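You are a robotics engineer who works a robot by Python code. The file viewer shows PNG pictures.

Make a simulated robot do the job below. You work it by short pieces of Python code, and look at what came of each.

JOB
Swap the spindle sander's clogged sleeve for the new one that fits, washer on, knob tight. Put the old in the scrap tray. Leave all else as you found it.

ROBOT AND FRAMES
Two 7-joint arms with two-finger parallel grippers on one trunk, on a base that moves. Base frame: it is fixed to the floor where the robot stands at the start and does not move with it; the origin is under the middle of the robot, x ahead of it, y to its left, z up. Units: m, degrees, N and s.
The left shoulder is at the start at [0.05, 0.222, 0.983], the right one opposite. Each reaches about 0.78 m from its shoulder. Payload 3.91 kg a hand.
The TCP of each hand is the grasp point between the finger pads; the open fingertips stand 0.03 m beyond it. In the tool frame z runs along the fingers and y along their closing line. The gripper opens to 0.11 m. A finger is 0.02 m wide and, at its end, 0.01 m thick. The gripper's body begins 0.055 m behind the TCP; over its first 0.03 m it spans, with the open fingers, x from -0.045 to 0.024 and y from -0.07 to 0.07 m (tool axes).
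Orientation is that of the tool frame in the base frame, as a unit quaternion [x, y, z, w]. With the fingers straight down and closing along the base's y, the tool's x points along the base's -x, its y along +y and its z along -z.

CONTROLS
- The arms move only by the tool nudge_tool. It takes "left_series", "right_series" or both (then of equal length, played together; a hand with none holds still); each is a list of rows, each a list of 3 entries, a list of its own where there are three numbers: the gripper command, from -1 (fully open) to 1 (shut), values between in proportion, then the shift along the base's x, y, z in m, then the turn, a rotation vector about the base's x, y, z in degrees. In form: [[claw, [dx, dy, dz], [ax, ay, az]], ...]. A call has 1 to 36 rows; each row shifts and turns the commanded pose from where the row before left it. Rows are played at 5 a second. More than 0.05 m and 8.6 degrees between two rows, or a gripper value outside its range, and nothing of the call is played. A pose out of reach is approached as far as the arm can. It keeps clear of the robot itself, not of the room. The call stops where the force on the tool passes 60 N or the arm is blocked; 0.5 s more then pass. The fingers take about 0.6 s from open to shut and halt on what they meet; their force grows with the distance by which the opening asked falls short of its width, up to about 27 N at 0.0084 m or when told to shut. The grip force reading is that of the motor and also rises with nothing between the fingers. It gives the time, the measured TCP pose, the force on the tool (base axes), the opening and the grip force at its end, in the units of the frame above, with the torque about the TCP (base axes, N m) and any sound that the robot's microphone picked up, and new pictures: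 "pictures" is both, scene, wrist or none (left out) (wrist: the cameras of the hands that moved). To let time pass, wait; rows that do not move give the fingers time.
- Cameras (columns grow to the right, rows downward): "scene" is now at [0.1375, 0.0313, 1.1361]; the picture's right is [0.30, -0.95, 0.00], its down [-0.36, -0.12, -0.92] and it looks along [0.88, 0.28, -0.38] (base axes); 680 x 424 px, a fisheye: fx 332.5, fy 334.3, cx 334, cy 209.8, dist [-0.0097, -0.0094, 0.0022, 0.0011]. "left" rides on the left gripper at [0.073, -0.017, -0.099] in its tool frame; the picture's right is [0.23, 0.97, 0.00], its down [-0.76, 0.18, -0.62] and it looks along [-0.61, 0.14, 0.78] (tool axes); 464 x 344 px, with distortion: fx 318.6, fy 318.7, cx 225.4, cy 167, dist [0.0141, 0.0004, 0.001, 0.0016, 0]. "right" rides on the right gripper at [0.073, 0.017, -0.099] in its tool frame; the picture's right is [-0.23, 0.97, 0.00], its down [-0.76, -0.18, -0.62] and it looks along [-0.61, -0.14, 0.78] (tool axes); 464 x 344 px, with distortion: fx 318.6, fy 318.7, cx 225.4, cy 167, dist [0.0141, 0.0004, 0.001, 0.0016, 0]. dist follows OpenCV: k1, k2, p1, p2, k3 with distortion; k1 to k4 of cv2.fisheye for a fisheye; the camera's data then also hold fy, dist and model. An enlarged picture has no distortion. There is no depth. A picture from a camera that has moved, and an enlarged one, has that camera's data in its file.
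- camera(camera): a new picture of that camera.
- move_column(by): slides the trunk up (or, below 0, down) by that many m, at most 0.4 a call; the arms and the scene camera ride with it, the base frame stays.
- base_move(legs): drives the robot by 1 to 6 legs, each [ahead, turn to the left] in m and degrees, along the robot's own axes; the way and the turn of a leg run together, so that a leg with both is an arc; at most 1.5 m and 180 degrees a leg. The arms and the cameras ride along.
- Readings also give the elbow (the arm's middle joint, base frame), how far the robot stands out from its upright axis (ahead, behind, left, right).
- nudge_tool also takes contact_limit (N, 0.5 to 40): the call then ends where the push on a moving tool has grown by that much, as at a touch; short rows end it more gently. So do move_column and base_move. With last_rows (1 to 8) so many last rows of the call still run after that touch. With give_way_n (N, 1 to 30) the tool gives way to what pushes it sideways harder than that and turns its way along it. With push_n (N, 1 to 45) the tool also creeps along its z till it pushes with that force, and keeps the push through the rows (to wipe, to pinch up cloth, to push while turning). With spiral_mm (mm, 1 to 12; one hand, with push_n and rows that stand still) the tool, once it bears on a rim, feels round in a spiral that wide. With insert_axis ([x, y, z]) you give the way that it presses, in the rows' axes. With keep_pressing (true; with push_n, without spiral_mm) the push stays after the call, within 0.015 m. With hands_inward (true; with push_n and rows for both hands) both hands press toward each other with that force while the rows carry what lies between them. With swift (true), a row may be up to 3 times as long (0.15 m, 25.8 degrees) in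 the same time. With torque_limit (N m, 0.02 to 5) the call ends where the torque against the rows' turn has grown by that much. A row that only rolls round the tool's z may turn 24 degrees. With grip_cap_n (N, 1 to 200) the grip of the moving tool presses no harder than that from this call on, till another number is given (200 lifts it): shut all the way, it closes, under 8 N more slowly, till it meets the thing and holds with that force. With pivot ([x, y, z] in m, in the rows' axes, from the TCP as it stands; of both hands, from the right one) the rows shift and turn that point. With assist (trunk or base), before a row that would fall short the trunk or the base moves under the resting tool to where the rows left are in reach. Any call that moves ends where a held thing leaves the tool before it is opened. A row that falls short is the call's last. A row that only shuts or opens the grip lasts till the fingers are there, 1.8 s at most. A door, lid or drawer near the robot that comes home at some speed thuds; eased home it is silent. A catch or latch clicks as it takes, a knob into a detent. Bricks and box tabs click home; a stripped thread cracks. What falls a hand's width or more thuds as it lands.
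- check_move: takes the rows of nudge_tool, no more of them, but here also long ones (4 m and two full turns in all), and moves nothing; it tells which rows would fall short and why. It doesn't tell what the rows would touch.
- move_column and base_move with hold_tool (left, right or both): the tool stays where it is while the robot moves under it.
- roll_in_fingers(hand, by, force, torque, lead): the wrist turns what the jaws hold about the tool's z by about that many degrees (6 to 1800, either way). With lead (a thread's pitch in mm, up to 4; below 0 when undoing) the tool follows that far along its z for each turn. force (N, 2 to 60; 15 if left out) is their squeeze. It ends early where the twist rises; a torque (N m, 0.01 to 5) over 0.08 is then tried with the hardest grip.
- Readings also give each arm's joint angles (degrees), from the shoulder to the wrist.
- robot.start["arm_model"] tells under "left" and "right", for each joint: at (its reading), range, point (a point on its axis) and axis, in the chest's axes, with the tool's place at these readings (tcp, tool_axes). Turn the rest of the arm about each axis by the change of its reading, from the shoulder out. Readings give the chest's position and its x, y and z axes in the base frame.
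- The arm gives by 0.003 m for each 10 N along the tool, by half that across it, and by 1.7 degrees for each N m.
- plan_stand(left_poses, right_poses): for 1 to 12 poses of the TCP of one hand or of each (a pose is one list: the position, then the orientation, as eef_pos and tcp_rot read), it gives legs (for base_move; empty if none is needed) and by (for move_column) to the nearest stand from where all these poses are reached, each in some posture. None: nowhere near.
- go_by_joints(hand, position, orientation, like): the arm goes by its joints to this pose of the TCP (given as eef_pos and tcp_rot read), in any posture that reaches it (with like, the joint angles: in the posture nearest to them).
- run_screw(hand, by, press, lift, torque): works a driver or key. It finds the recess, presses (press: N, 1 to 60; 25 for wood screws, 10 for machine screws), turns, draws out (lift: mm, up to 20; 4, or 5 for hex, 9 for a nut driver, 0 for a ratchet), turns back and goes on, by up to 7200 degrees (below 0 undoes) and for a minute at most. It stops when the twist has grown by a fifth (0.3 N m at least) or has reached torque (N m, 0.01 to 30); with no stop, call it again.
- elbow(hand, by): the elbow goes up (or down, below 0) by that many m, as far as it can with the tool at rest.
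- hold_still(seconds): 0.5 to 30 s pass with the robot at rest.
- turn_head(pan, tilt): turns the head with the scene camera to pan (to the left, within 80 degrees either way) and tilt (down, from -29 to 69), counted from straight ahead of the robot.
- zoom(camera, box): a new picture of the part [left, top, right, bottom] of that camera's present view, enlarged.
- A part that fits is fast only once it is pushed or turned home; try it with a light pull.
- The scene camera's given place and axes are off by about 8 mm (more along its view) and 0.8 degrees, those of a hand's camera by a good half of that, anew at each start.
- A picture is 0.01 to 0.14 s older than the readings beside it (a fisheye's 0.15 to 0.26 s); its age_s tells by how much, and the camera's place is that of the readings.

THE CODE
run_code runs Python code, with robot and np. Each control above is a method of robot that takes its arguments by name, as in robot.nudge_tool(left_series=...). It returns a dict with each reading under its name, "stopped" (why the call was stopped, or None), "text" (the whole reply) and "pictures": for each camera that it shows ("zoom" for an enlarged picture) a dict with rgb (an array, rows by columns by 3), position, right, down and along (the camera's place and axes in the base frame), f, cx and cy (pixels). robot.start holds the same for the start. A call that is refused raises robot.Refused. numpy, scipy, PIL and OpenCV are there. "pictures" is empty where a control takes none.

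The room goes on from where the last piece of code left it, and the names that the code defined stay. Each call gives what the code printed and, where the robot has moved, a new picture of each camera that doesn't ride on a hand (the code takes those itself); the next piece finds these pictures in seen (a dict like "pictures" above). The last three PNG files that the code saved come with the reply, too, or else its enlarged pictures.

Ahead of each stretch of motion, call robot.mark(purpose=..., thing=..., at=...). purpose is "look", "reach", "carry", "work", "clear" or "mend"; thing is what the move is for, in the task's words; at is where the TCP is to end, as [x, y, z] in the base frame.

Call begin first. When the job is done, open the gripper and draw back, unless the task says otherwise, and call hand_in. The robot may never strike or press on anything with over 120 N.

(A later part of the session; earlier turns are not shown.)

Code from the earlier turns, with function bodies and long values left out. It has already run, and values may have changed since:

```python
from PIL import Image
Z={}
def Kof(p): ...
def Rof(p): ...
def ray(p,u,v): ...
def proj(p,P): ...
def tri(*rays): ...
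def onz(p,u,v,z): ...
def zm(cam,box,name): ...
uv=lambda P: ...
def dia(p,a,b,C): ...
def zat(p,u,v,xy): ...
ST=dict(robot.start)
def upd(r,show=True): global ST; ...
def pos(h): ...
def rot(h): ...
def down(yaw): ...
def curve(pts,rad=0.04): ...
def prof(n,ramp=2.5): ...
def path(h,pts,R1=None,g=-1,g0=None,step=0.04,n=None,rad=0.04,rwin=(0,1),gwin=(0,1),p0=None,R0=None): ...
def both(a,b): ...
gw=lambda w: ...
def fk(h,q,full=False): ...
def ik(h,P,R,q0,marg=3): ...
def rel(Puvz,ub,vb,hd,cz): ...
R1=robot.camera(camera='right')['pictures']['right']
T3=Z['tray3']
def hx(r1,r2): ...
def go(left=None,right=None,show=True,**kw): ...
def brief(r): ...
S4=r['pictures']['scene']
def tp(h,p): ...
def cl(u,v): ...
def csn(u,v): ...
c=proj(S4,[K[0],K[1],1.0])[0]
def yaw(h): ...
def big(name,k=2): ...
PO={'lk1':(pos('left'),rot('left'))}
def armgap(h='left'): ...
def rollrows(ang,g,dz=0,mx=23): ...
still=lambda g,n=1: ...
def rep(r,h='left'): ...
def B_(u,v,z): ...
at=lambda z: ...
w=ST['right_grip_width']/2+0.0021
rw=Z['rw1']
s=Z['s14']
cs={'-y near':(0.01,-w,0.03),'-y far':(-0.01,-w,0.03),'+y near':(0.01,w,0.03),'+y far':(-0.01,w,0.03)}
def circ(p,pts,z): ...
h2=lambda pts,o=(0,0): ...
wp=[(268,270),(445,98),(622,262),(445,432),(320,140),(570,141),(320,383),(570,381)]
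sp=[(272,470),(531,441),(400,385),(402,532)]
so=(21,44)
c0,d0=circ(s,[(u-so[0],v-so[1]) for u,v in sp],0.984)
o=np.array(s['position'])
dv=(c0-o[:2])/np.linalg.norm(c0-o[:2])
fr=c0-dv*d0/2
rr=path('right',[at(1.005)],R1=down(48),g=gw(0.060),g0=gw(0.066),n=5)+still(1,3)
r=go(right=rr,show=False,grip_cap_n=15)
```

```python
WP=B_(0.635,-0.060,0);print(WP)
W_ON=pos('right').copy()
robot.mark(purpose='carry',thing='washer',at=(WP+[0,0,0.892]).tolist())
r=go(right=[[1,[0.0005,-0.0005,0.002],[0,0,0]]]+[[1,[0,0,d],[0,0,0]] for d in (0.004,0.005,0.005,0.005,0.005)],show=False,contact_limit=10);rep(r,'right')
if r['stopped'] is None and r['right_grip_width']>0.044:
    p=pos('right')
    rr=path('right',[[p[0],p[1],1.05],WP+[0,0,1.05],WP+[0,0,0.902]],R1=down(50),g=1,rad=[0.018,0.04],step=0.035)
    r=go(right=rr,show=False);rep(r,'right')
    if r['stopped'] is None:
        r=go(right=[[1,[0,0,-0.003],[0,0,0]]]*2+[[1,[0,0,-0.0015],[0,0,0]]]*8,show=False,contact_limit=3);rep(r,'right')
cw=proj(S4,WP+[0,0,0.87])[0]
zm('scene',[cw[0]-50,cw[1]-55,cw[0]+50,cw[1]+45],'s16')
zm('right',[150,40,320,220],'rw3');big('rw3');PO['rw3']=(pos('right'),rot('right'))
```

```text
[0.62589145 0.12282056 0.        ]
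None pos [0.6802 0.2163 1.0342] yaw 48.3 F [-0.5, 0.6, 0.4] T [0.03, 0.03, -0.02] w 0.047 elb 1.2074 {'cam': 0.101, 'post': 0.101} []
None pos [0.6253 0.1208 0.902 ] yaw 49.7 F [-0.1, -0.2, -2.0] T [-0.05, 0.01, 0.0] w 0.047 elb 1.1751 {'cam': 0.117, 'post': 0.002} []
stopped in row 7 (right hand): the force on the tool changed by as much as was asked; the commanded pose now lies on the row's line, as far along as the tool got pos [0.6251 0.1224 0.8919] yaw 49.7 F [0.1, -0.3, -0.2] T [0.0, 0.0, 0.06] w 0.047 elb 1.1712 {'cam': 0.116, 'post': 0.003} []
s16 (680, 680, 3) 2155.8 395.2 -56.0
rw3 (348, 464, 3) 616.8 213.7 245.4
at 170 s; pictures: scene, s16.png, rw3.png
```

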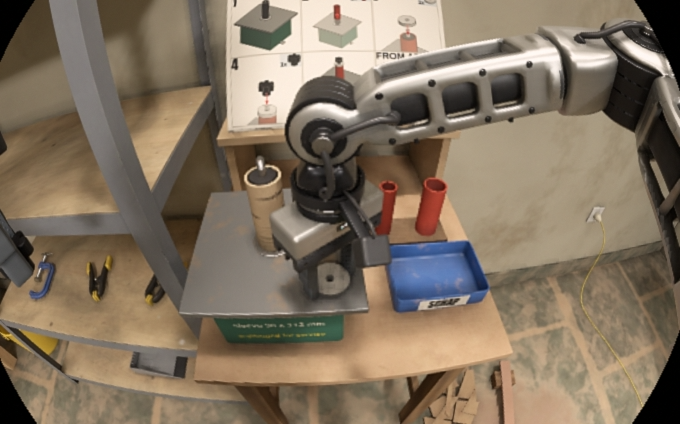

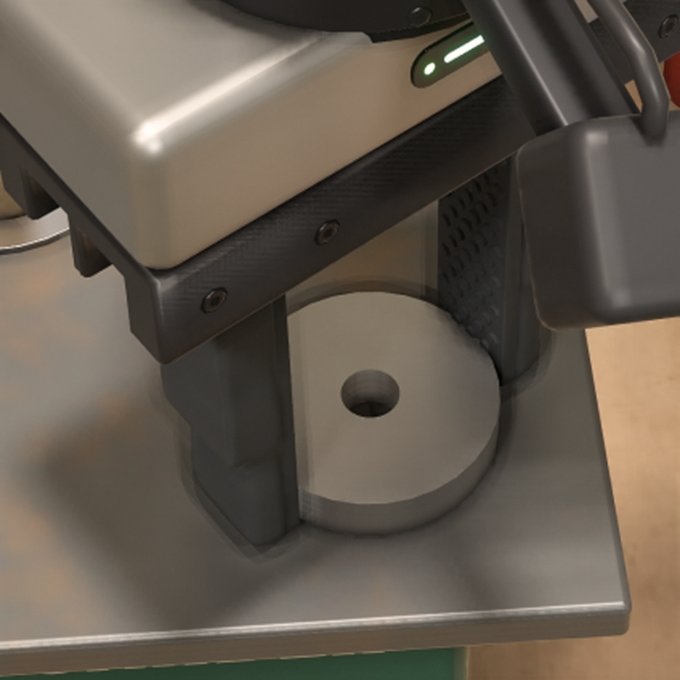

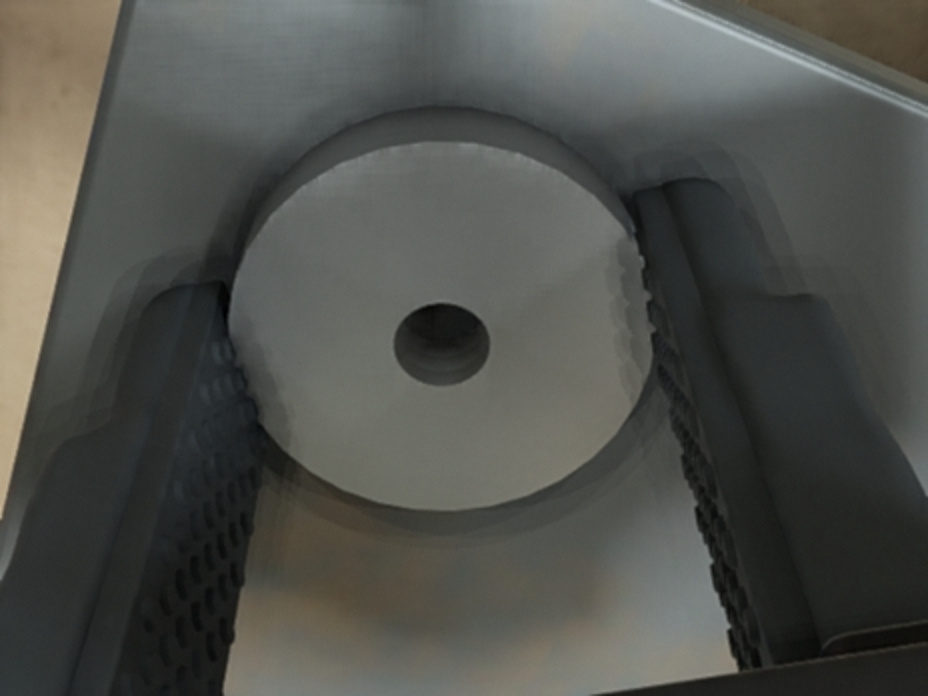

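```python
W_TAB=(pos('right').copy(),yaw('right'))
robot.mark(purpose='clear',thing='washer',at=(pos('right')+[0,0,0.02]).tolist())
r=go(right=still(gw(0.066),2),show=False)
robot.mark(purpose='reach',thing='old sleeve',at=at(0.960).tolist())
p=pos('right')
rr=path('right',[[p[0],p[1],1.055],at(1.055),at(1.0)],R1=down(10),g=gw(0.068),g0=gw(0.066),rad=[0.04,0.025],rwin=(0.42,0.9),step=0.04)
r=go(right=rr,show=False);rep(r,'right')
zm('scene',[c[0]-50,c[1]-50,c[0]+50,c[1]+50],'s17')
zm('right',[150,40,320,220],'rs1');big('rs1');PO['rs1']=(pos('right'),rot('right'))
```

```text
None pos [0.6817 0.2118 0.9997] yaw 10.1 F [-1.1, -0.3, 0.3] T [-0.04, -0.01, 0.0] w 0.0673 elb 1.2086 {'cam': 0.118, 'post': 0.104} []
s17 (680, 680, 3) 2015.9 850.1 706.0
rs1 (348, 464, 3) 616.8 213.7 245.4
at 174 s; pictures: scene, s17.png, rs1.png
```

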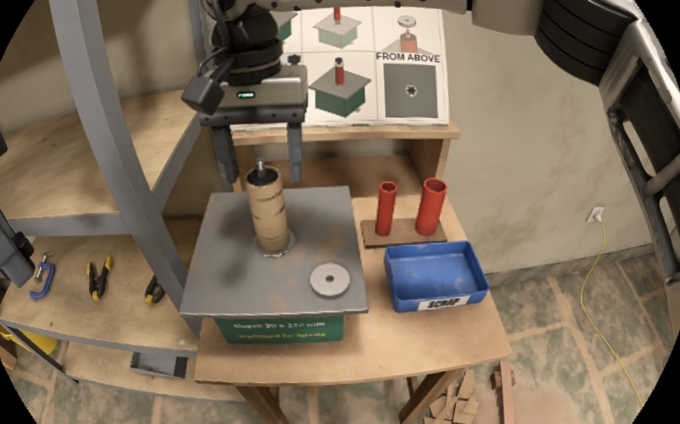

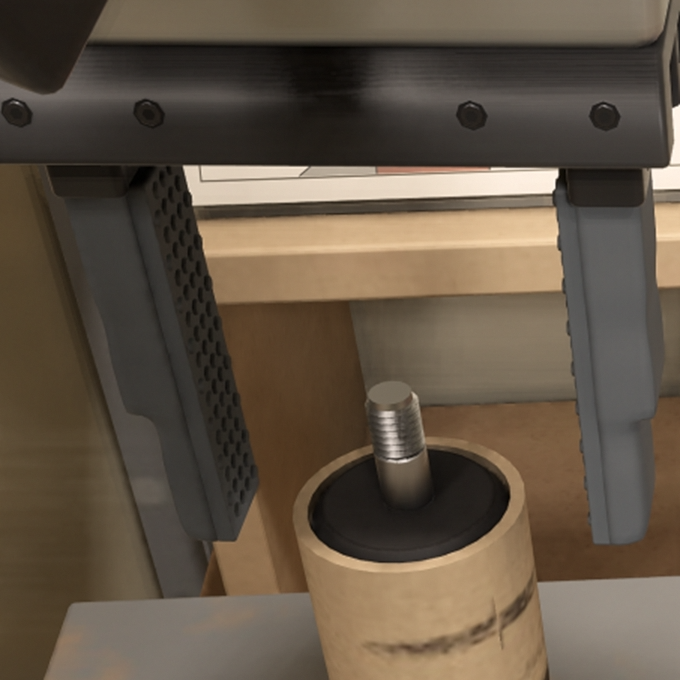

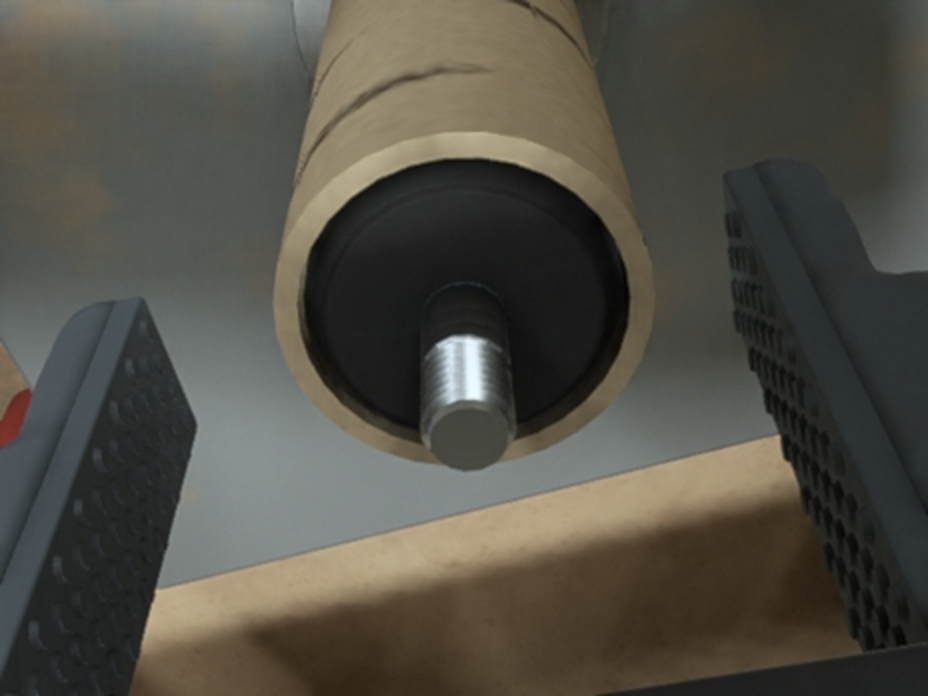

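```python
rs=Z['rs1']
print(circ(rs,h2([(274,300),(463,131),(654,298),(330,418),(600,416),(330,175),(598,175)],(11,-5)),0.9745),circ(rs,h2([(304,300),(463,158),(628,298),(356,404),(580,398)],(11,-5)),0.9745),onz(rs,*h2([(469,439)],(11,-5))[0],0.997))
rr=path('right',[at(0.960)],R1=down(10),g=gw(0.058),g0=gw(0.067),n=5)+still(1,3)
r=go(right=rr,show=False,grip_cap_n=20);rep(r,'right')
zm('right',[130,0,340,260],'rs2');big('rs2');PO['rs2']=(pos('right'),rot('right'))
```

```text
(array([0.6795, 0.2138]), 0.0442) (array([0.6791, 0.214 ]), 0.0373) [0.6809 0.2139 0.997 ]
None pos [0.6782 0.2156 0.9591] yaw 10.1 F [-0.05, -3.03, -0.15] T [0.06, -0.02, 0.02] w 0.0432 elb 1.1956 {'cam': 0.118, 'post': 0.097} []
rs2 (348, 464, 3) 427.5 219.3 223.4
at 176 s; pictures: scene, rs2.png
```

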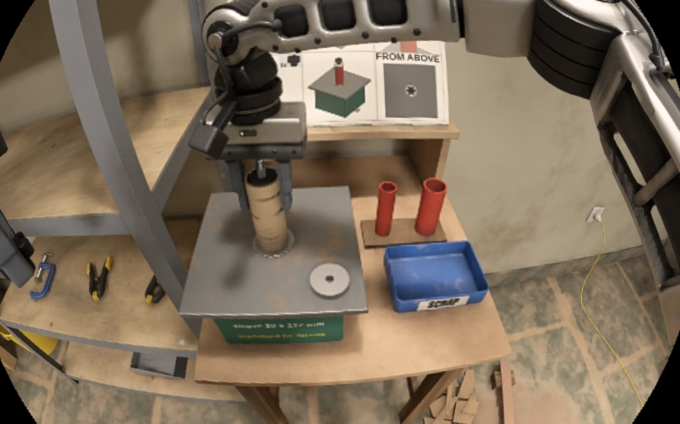

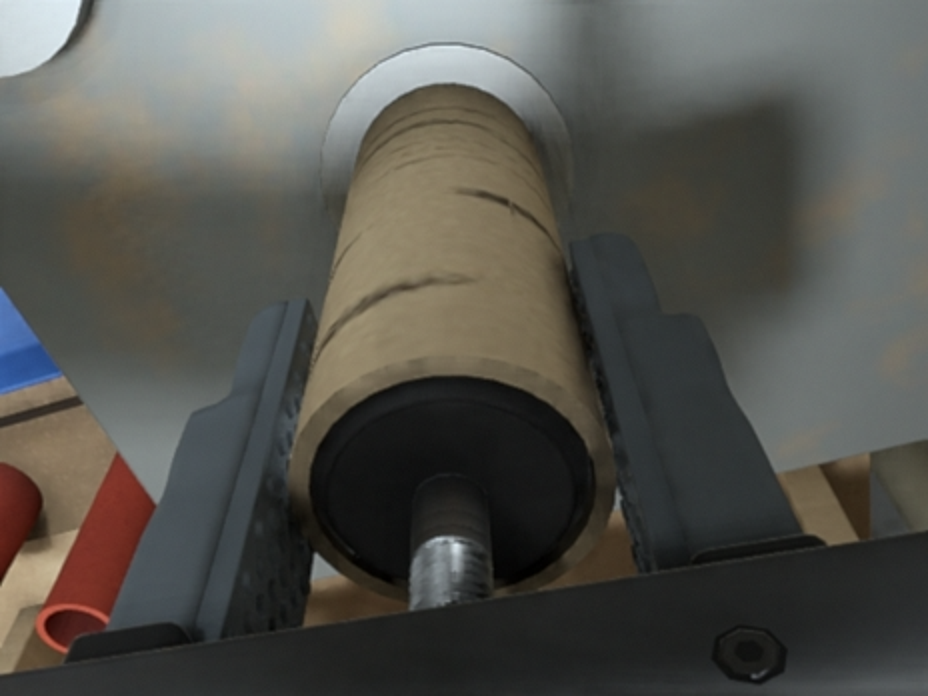

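```python
SL_ON=pos('right').copy()
robot.mark(purpose='work',thing='old sleeve',at=at(1.112).tolist())
r=go(right=[[1,[0.0002,-0.0006,0.002],[0,0,0]]]+[[1,[0,0,d],[0,0,0]] for d in (0.004,0.005,0.005,0.005,0.005)],show=False,contact_limit=20,grip_cap_n=200);rep(r,'right')
zm('right',[130,0,340,260],'rs3');big('rs3');PO['rs3']=(pos('right'),rot('right'))
print(robot.check_move(right_series=[[1,[0,0,1.115-pos('right')[2]],[0,0,0]]])['text'])
```

```text
None pos [0.6798 0.2147 0.986 ] yaw 10.1 F [-0.3, -0.9, -0.7] T [-0.02, -0.01, 0.02] w 0.0426 elb 1.2021 {'cam': 0.117, 'post': 0.1} []
rs3 (348, 464, 3) 427.5 219.3 223.4
every row is in reach
at 178 s; pictures: scene, rs3.png
```

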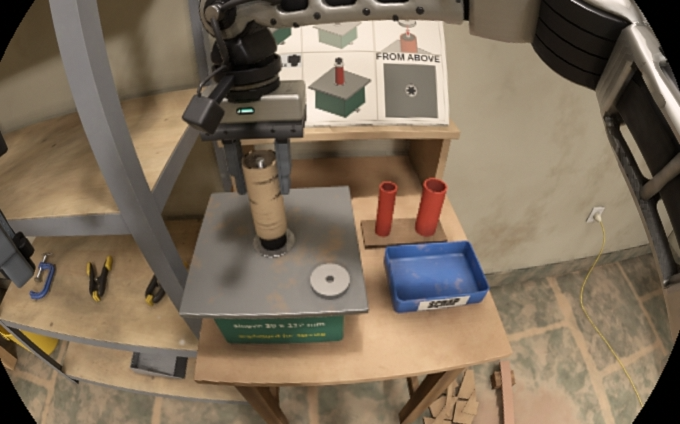

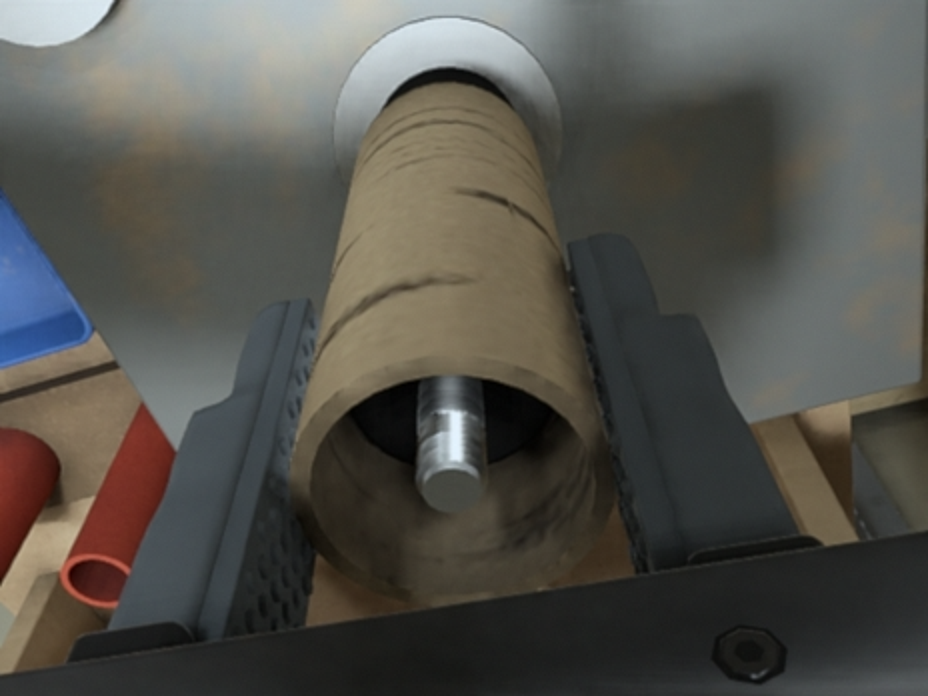

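```python
for z in (0.752,0.76):
    cr=[onz(T3,u-14,v-24,z) for u,v in ((156,381),(514,366),(624,582),(212,610))];print([uv(x) for x in cr],uv(np.mean(cr,0)))
print('right cam',[uv(onz(R1,u/2-3,v/2+1.4,0.756)) for u,v in ((312,150),(521,150))])
TR=B_(0.705,-0.25,0)
p=pos('right')
rr=path('right',[[p[0],p[1],1.10]],g=1,step=0.025)
r=go(right=rr,show=False);rep(r,'right')
zm('scene',[c[0]-50,c[1]-50,c[0]+50,c[1]+50],'s18');PO['s18']=(pos('right'),rot('right'))
zm('right',[130,0,340,260],'rs4');PO['rs4']=(pos('right'),rot('right'))
if r['stopped'] is None:
    robot.mark(purpose='carry',thing='old sleeve',at=(TR+[0,0,0.815]).tolist())
    p=pos('right')
    rr=path('right',[[p[0],p[1],1.122],B_(0.71,-0.12,1.115),TR+[0,0,1.02],TR+[0,0,0.84]],g=1,rad=[0.014,0.06,0.07],step=0.04)
    r=go(right=rr,show=False);rep(r,'right')
    zm('right',[0,0,464,344],'rt1');big('rt1');PO['rt1']=(pos('right'),rot('right'))
```

```text
[array([ 0.7828, -0.1765,  0.752 ]), array([ 0.7755, -0.3445,  0.752 ]), array([ 0.6578, -0.3398,  0.752 ]), array([ 0.6616, -0.1728,  0.752 ])] [ 0.7194 -0.2584  0.752 ]
[array([ 0.7758, -0.1742,  0.76  ]), array([ 0.7685, -0.3392,  0.76  ]), array([ 0.6529, -0.3345,  0.76  ]), array([ 0.6567, -0.1706,  0.76  ])] [ 0.7135 -0.2546  0.76  ]
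right cam [array([ 0.7749, -0.3418,  0.756 ]), array([ 0.7794, -0.174 ,  0.756 ])]
None pos [0.6799 0.2162 1.0991] yaw 10.1 F [0.3, 0.0, 0.0] T [0.01, -0.03, 0.01] w 0.0426 elb 1.2434 {'cam': 0.112, 'post': 0.112} []
s18 (680, 680, 3) 2015.9 850.1 706.0
rs4 (348, 464, 3) 427.5 219.3 223.4
None pos [ 0.7463 -0.0403  0.8407] yaw 10.1 F [-0.2, 0.9, -0.4] T [0.03, 0.06, 0.0] w 0.0426 elb 1.1318 {'cam': 0.118, 'post': 0.296} []
rt1 (348, 464, 3) 321.1 226.2 169.2
at 183 s; pictures: scene, s18.png, rs4.png, rt1.png
```

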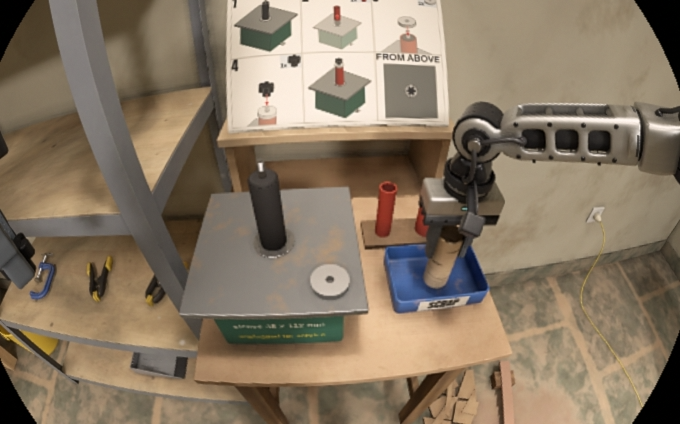

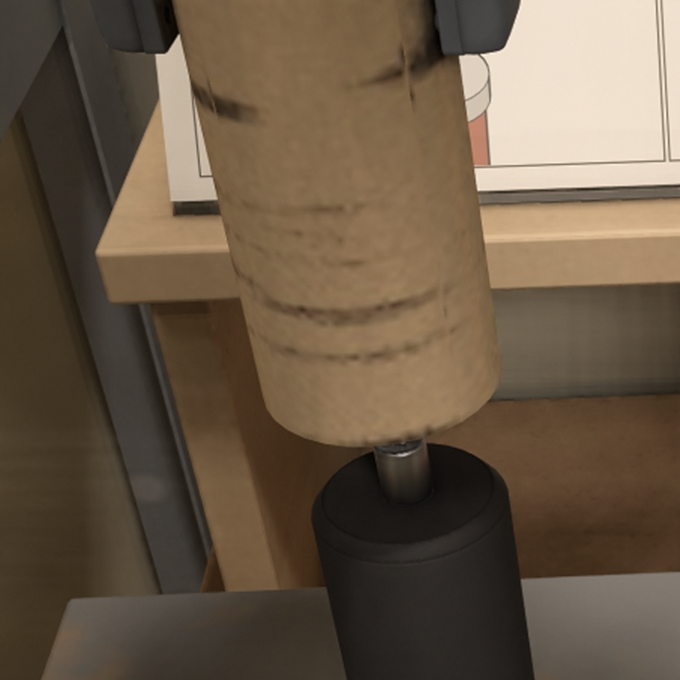

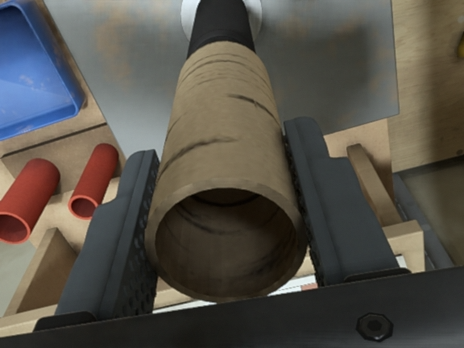

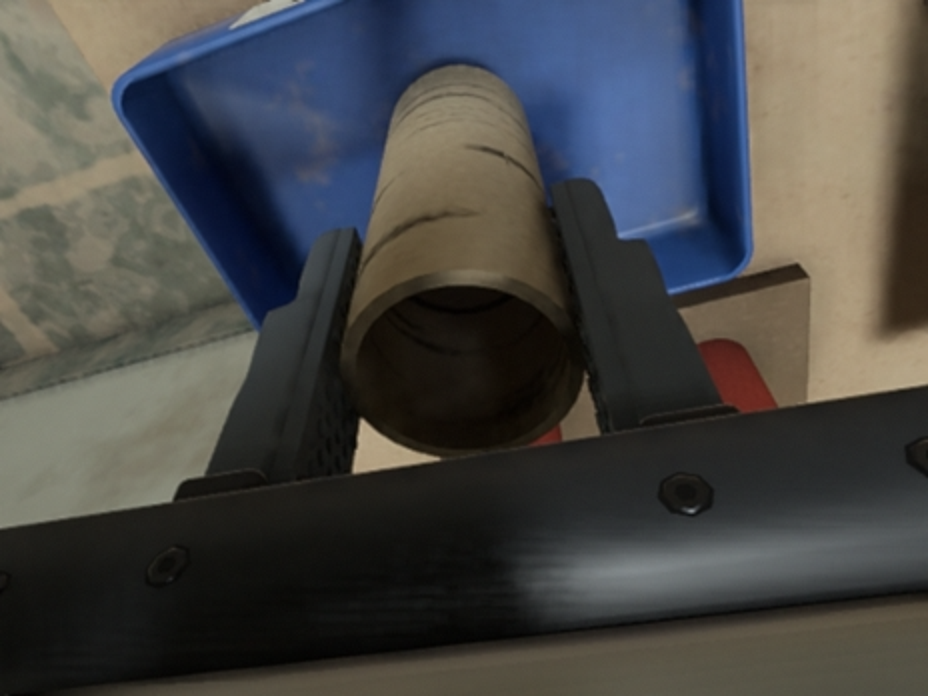

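```python
r=go(right=[[1,[0,0,-0.005],[0,0,0]]]*3+[[1,[0,0,-0.0025],[0,0,0]]]*10,show=False,contact_limit=3);rep(r,'right')
for z in (0.838,0.842,0.846):
    print(z,onz(R1,197.7-3,139+1.4,z),onz(T3,363.5-14,137.5-26,z),onz(Z['rs4'],*h2([(22,458)],(8,-3))[0],z))
```

```text
stopped in row 7 (right hand): the force on the tool changed by as much as was asked; the commanded pose now lies on the row's line, as far along as the tool got pos [ 0.7453 -0.0404  0.8214] yaw 10.1 F [-0.7, 0.4, 0.7] T [0.04, 0.0, -0.02] w 0.0426 elb 1.1229 {'cam': 0.119, 'post': 0.294} []
0.838 [ 0.8882 -0.0233  0.838 ] [ 0.8902 -0.0262  0.838 ] [ 0.8893 -0.029   0.838 ]
0.842 [ 0.8855 -0.0235  0.842 ] [ 0.8846 -0.0252  0.842 ] [ 0.8861 -0.0262  0.842 ]
0.846 [ 0.8828 -0.0238  0.846 ] [ 0.879  -0.0242  0.846 ] [ 0.883  -0.0235  0.846 ]
at 185 s; pictures: scene
```

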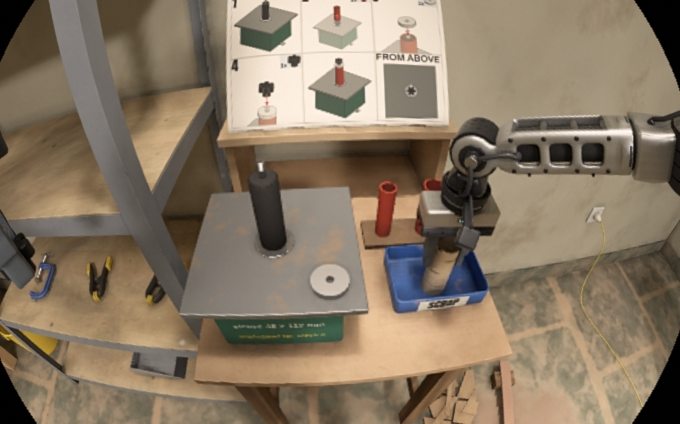

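```python
NS=np.array([0.883,-0.024,0])
robot.mark(purpose='clear',thing='old sleeve',at=(pos('right')+[0,0,0.06]).tolist())
r=go(right=still(gw(0.072),2),show=False)
robot.mark(purpose='reach',thing='new sleeve',at=(NS+[0,0,0.83]).tolist())
p=pos('right')
rr=path('right',[[p[0],p[1],0.90],NS+[0,0,0.90],NS+[0,0,0.875]],R1=down(10),g=gw(0.072),rad=[0.035,0.025],step=0.035)
r=go(right=rr,show=False)
if r:
    rep(r,'right')
    zm('right',[130,0,340,260],'rn1');big('rn1');PO['rn1']=(pos('right'),rot('right'))
    cn=proj(S4,NS+[0,0,0.81])[0]
    zm('scene',[cn[0]-55,cn[1]-50,cn[0]+55,cn[1]+60],'s19')
```

```text
None pos [ 0.8846 -0.0259  0.8754] yaw 10.0 F [0.1, 0.6, 0.2] T [0.02, -0.01, -0.03] w 0.0726 elb 1.1155 {'cam': 0.11, 'post': 0.478} []
rn1 (348, 464, 3) 427.5 219.3 223.4
s19 (680, 680, 3) 1827.1 -223.0 395.7
at 188 s; pictures: scene, rn1.png, s19.png
```

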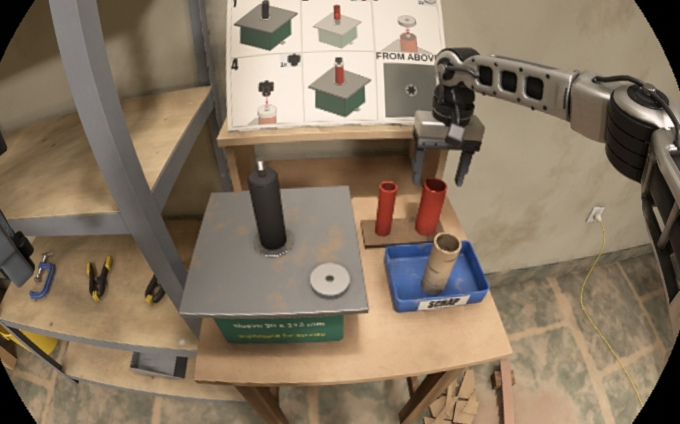

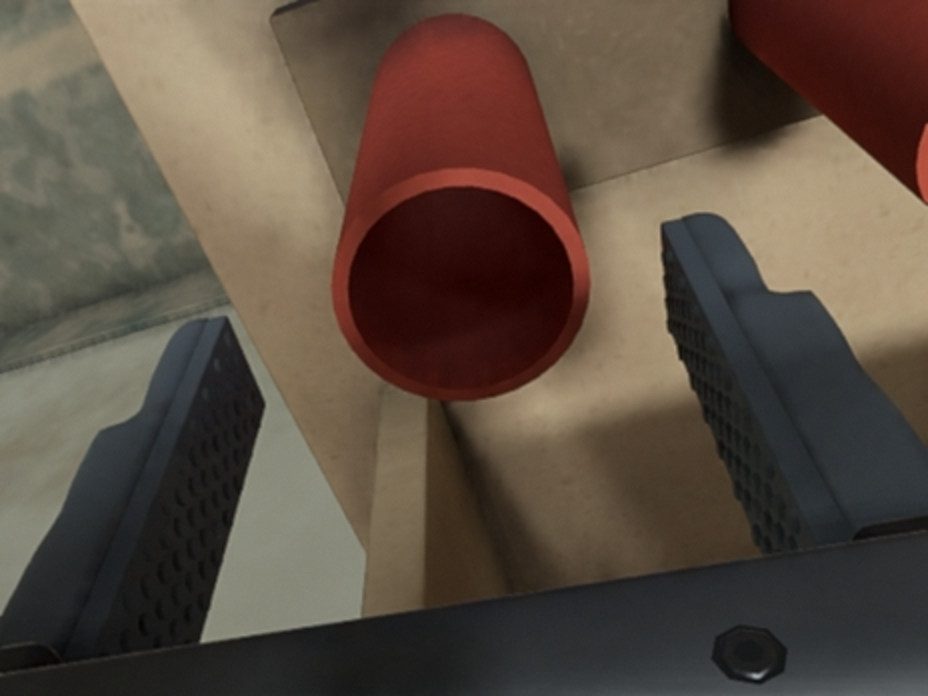

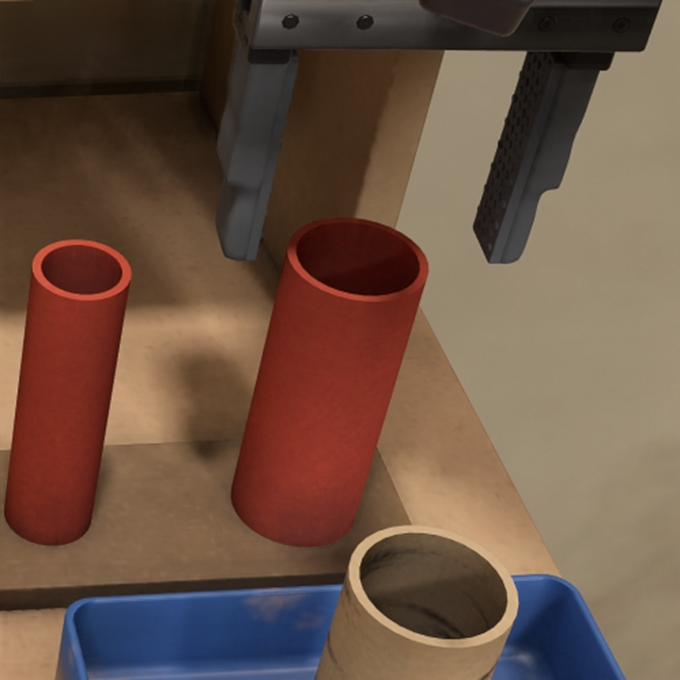

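```python
rn=Z['rn1']
outer=[(333,285),(460,168),(590,283),(461,401),(372,200),(548,199),(371,367),(551,366)]
inner=[(349,288),(460,185),(573,286),(461,387)]
for z in (0.842,0.845,0.848): print(z,circ(rn,h2(outer,(8,-3.5)),z),circ(rn,h2(inner,(8,-3.5)),z))
print('foot near edge',[onz(rn,*h2([(452,14)],(8,-3.5))[0],z-0.112) for z in (0.842,0.845,0.848)])
s=Z['s19']
print('old',circ(s,[(346-19,582-38),(519-19,597-38),(420-19,526-38),(445-19,647-38)],0.837),'new',circ(s,[(287-19,253-38),(429-19,267-38),(350-19,218-38),(366-19,301-38)],0.845))
```

```text
0.842 (array([ 0.8807, -0.0243]), 0.0445) (array([ 0.8806, -0.0243]), 0.0388)
0.845 (array([ 0.8791, -0.0243]), 0.0435) (array([ 0.879 , -0.0243]), 0.038)
0.848 (array([ 0.8775, -0.0243]), 0.0425) (array([ 0.8773, -0.0243]), 0.0371)
foot near edge [array([ 0.8596, -0.0242,  0.73  ]), array([ 0.859 , -0.0241,  0.733 ]), array([ 0.8584, -0.0241,  0.736 ])]
old (array([ 0.7475, -0.0395]), 0.0455) new (array([ 0.8839, -0.0234]), 0.045)
at 188 s; pictures: none, as the robot has not moved
```

```python
NS=np.array([0.881,-0.0241,0])
rr=path('right',[NS+[0,0,0.828]],R1=down(10),g=gw(0.058),g0=gw(0.072),n=5)+still(1,3)
r=go(right=rr,show=False,grip_cap_n=20);rep(r,'right')
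zm('right',[130,0,340,260],'rn2');big('rn2');PO['rn2']=(pos('right'),rot('right'))
```

```text
None pos [ 0.8804 -0.0232  0.827 ] yaw 10.1 F [-0.14, 0.01, -0.01] T [0.01, -0.04, -0.02] w 0.0428 elb 1.0915 {'cam': 0.113, 'post': 0.472} []
rn2 (348, 464, 3) 427.5 219.3 223.4
at 190 s; pictures: scene, rn2.png
```

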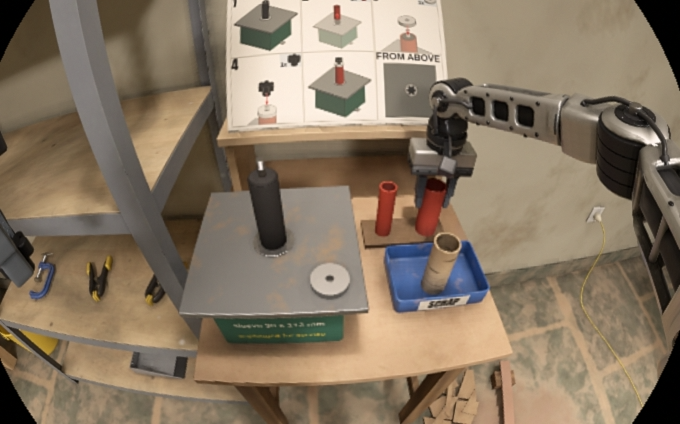

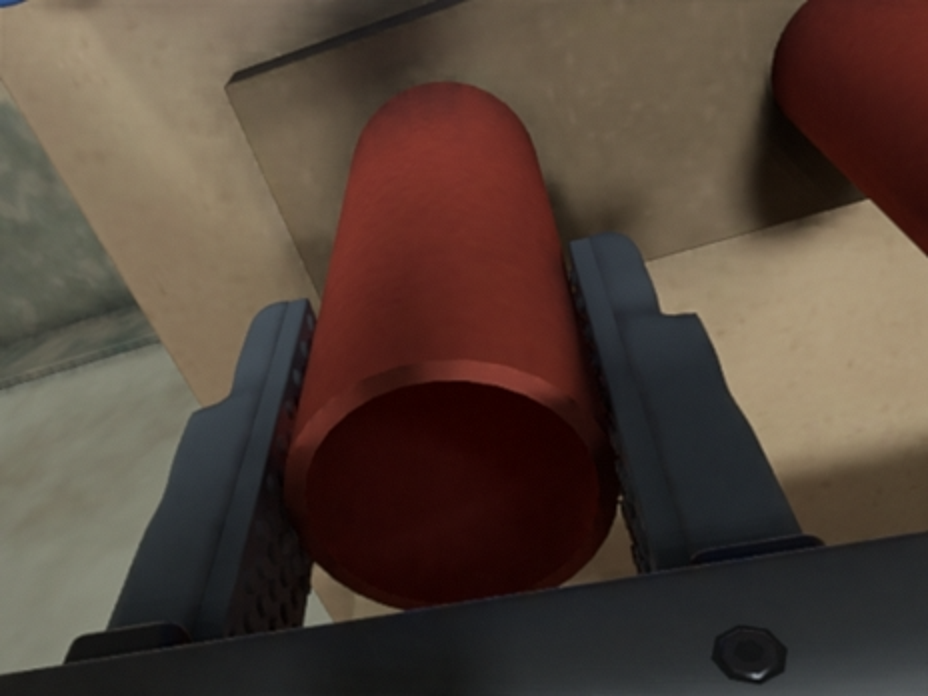

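```python
robot.mark(purpose='carry',thing='new sleeve',at=at(0.958).tolist())
p=pos('right');TG=np.array([0.6805,0.2151,0])
rr=path('right',[[p[0],p[1],0.99],[0.735,0.125,1.125],TG+[0,0,1.125],TG+[0,0,1.10]],R1=down(10),g=1,rad=[0.07,0.05,0.018],step=0.04)
r=go(right=rr,show=False,grip_cap_n=200)
if r:
    rep(r,'right')
    zm('scene',[c[0]-50,c[1]-50,c[0]+50,c[1]+50],'s20')
    zm('right',[130,0,340,260],'rn3');big('rn3');PO['rn3']=(pos('right'),rot('right'))
    big('rs4');print(PO['rs4'][0],PO['rs4'][1].as_quat(),rot('right').as_quat())
```

```text
None pos [0.6822 0.2166 1.0972] yaw 10.0 F [0.7, 0.4, 0.3] T [-0.02, 0.02, 0.01] w 0.0419 elb 1.2346 {'cam': 0.113, 'post': 0.114} []
s20 (680, 680, 3) 2015.9 850.1 706.0
rn3 (348, 464, 3) 427.5 219.3 223.4
[0.6799 0.2162 1.0991] [-0.08801052  0.99611904  0.          0.00100012] [-0.08701788  0.99620474  0.         -0.00200041]
at 194 s; pictures: scene, s20.png, rn3.png, rs4.png
```

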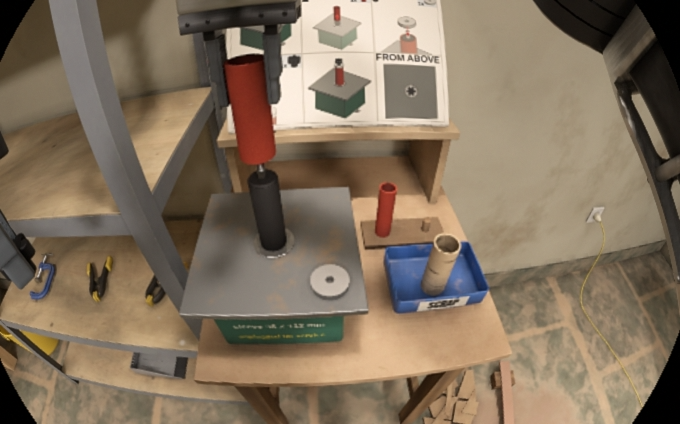

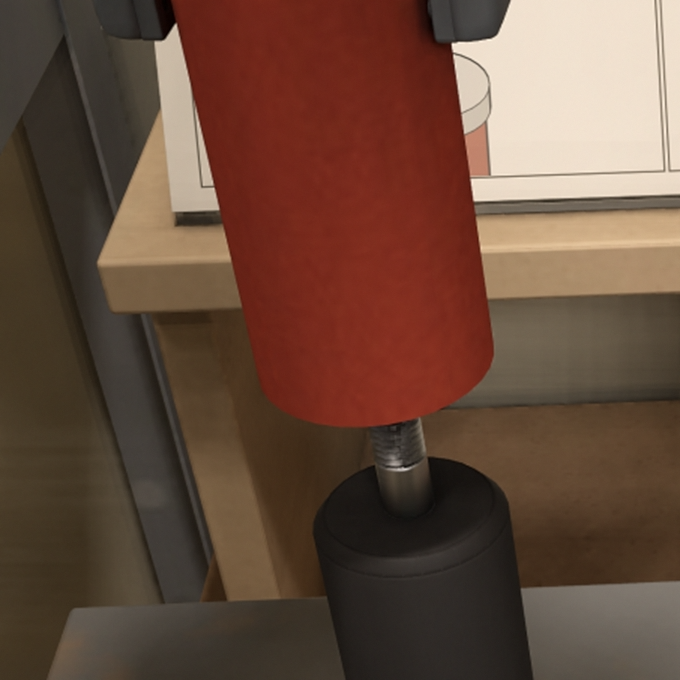

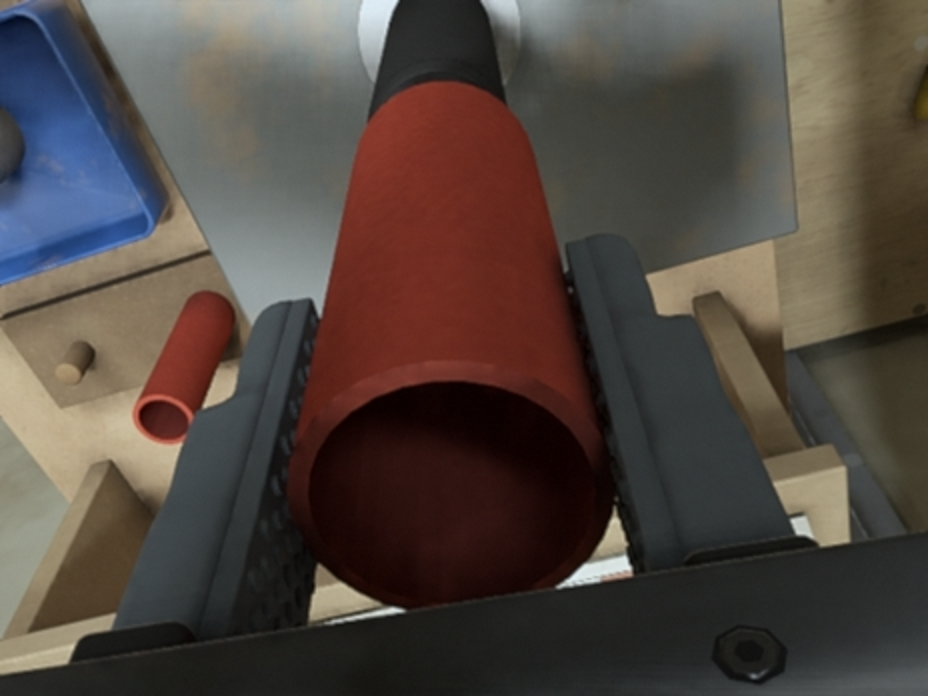

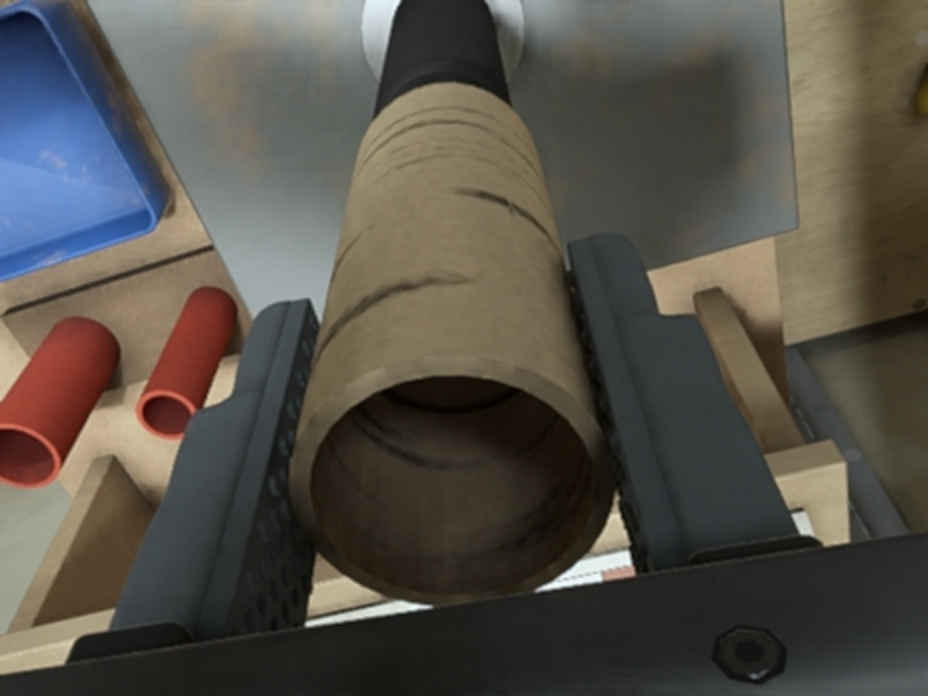

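```python
robot.mark(purpose='work',thing='new sleeve',at=at(0.957).tolist())
r=go(right=[[1,[-0.0004,-0.0004,-0.005],[0,0,0]]]*3+[[1,[0,0,-0.005],[0,0,0]]]*2+[[1,[0,0,-0.003],[0,0,0]]]*4+[[1,[0,0,-0.005],[0,0,0]]]*3+still(1,2),show=False,contact_limit=8);rep(r,'right')
zm('scene',[c[0]-50,c[1]-50,c[0]+50,c[1]+50],'s21')
```

```text
stopped in row 10 (right hand): the force on the tool changed by as much as was asked; the commanded pose now lies on the row's line, as far along as the tool got pos [0.6804 0.2141 1.0657] yaw 10.0 F [0.3, 1.6, 0.8] T [0.19, -0.12, 0.03] w 0.0418 elb 1.2286 {'cam': 0.116, 'post': 0.107} []
s21 (680, 680, 3) 2015.9 850.1 706.0
at 196 s; pictures: scene, s21.png
```

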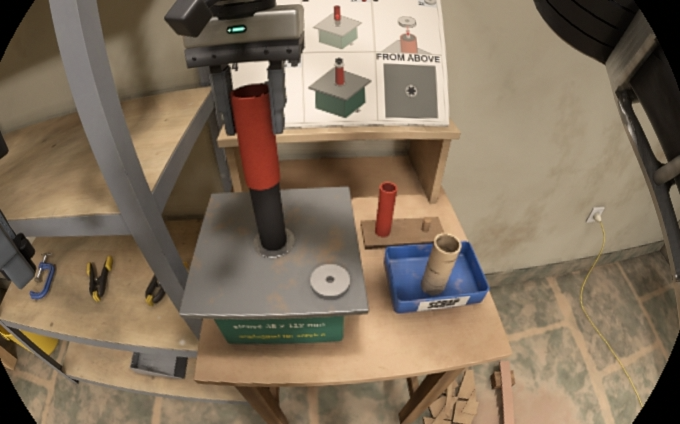

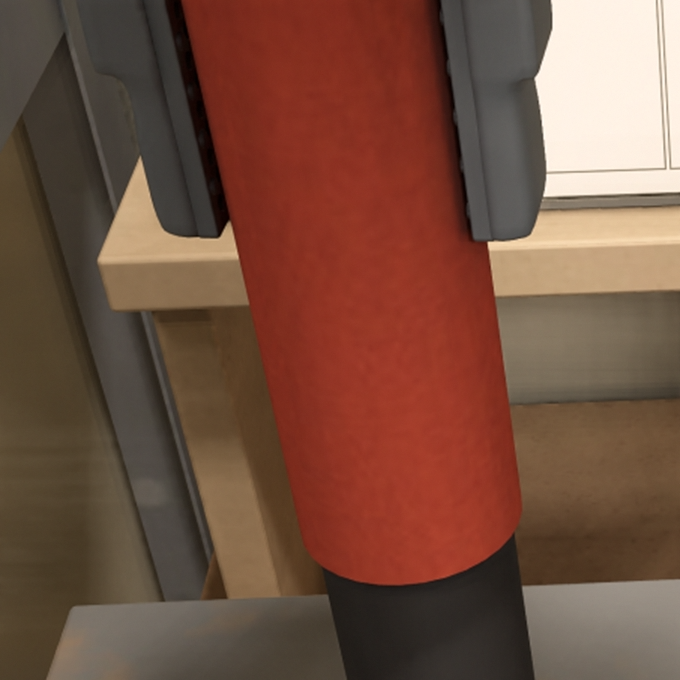

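```python
r=go(right=[[1,[0.0006,0.001,0],[0,0,0]]]+[[1,[0,0,-0.002],[0,0,0]]]*3+[[1,[0,0,-0.004],[0,0,0]]]*4+still(1,2),show=False,contact_limit=10);rep(r,'right')
zm('right',[130,0,340,260],'rn4');big('rn4')
```

```text
stopped in row 5 (right hand): the force on the tool changed by as much as was asked; the commanded pose now lies on the row's line, as far along as the tool got pos [0.6804 0.2161 1.0664] yaw 10.1 F [-0.3, -0.6, 1.7] T [0.01, 0.03, 0.01] w 0.0419 elb 1.2309 {'cam': 0.116, 'post': 0.111} []
rn4 (348, 464, 3) 427.5 219.3 223.4
at 198 s; pictures: scene, rn4.png
```

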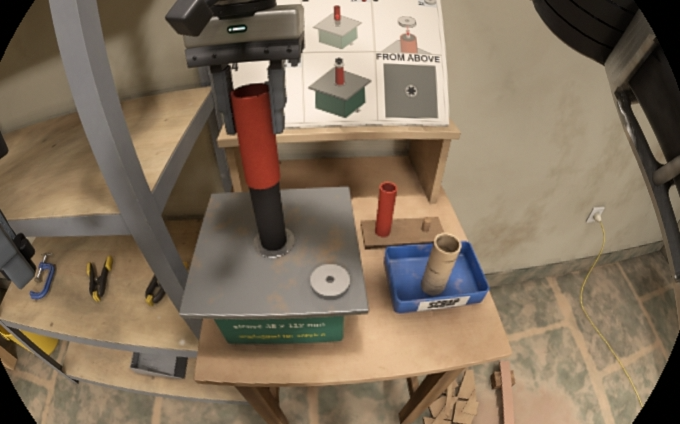

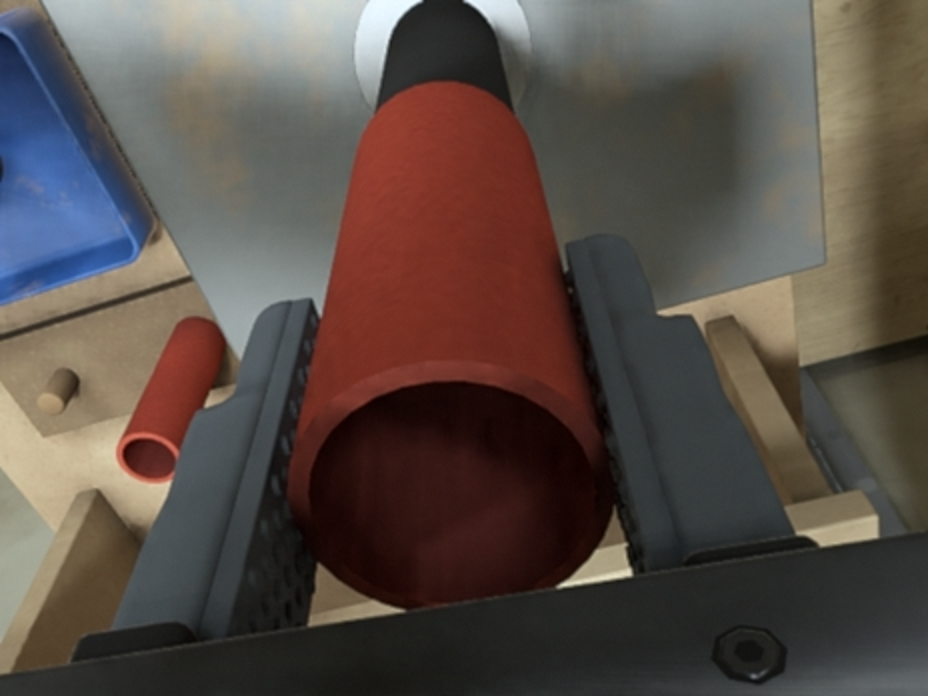

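```python
r=go(right=still(1,5),show=True,push_n=15,spiral_mm=2);rep(r,'right')
zm('right',[130,0,340,260],'rn5');big('rn5')
```

```text
time_s: 215.0
left_eef_pos: [0.4379, 0.3508, 1.0798]
left_tcp_rot: [0.174, 0.985, -0.002, 0.001]
left_contact_force: [-0.2, 0.5, -0.2]
left_mean force: [-0.02, 0.02, -0.33]
left_ft_torque: [0.01, 0.01, -0.01]
left_grip_width: 0.0413
left_grasp_force: 26.4
left_joint angles: [152.9, 65.4, -114.7, 128.7, 130.1, -101.1, 25.0]
left_elbow: [0.2285, 0.5357, 1.202]
right_eef_pos: [0.682, 0.2131, 1.0665]
right_tcp_rot: [-0.078, 0.997, 0.004, -0.005]
right_contact_force: [-1.0, 1.3, 6.2]
right_mean force: [-0.11, -0.02, 7.57]
right_ft_torque: [0.18, 0.19, 0.04]
right_grip_width: 0.0417
right_grasp_force: 22.6
right_joint angles: [119.1, -0.5, -100.4, 62.1, -58.7, 94.5, -110.8]
right_elbow: [0.6061, -0.0622, 1.223]
right joints allow a turn about the tool's z of: [300.0, -60.0]
the right tool went since the first touch: [0.001, -0.0006, 0.0]
stopped: None
None pos [0.682  0.2131 1.0665] yaw 8.9 F [-0.11, -0.02, 7.57] T [0.18, 0.19, 0.04] w 0.0417 elb 1.223 {'cam': 0.116, 'post': 0.113} []
rn5 (348, 464, 3) 427.5 219.3 223.4
at 215 s; pictures: scene, rn5.png
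```

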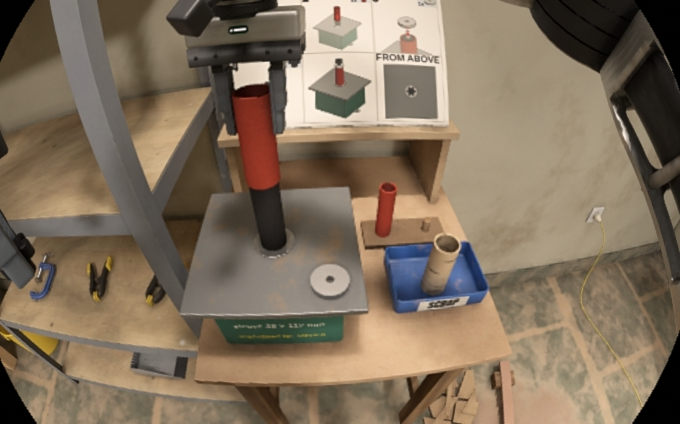

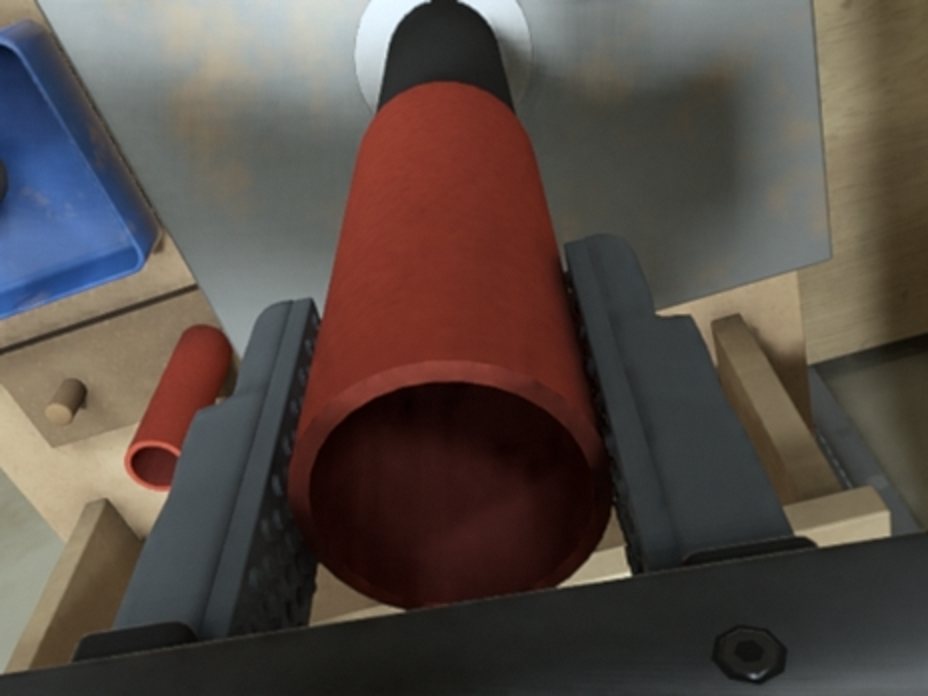

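```python
ims=[Z[n]['rgb'][165:315,130:320].astype(float) for n in ('rn2','rn3','rn5','rs4')]
ims=[np.clip((a/255)**0.55*255,0,255).astype('uint8') for a in ims]
M=np.vstack([np.hstack(ims[:2]),np.hstack(ims[2:])])
Image.fromarray(M).resize((M.shape[1]*3,M.shape[0]*3),Image.BICUBIC).save('cmp.png')
for n in ('rn2','rn3','rn5'):
    a=Z[n]['rgb'].astype(float);m=(a[...,0]>1.6*a[...,1]+3)
    print(n,[(row,int(np.where(m[row,120:330])[0].min()+120),int(np.where(m[row,120:330])[0].max()+120)) for row in (60,100,150,200,230,245,260)],np.where(m[:,222])[0][[0,-1]])
zm('scene',[c[0]-35,c[1]-80,c[0]+25,c[1]-20],'s22')
```

```text
rn2 [(60, 184, 259), (100, 172, 274), (150, 161, 287), (200, 147, 302), (230, 135, 307), (245, 140, 309), (260, 144, 305)] [ 41 301]
rn3 [(60, 184, 258), (100, 173, 272), (150, 163, 286), (200, 152, 297), (230, 144, 304), (245, 143, 305), (260, 146, 303)] [ 40 301]
rn5 [(60, 186, 259), (100, 174, 272), (150, 163, 285), (200, 152, 297), (230, 144, 304), (245, 143, 305), (260, 147, 303)] [ 40 301]
s22 (680, 680, 3) 2536.7 1025.5 1205.2
at 215 s; pictures: cmp.png, s22.png
```

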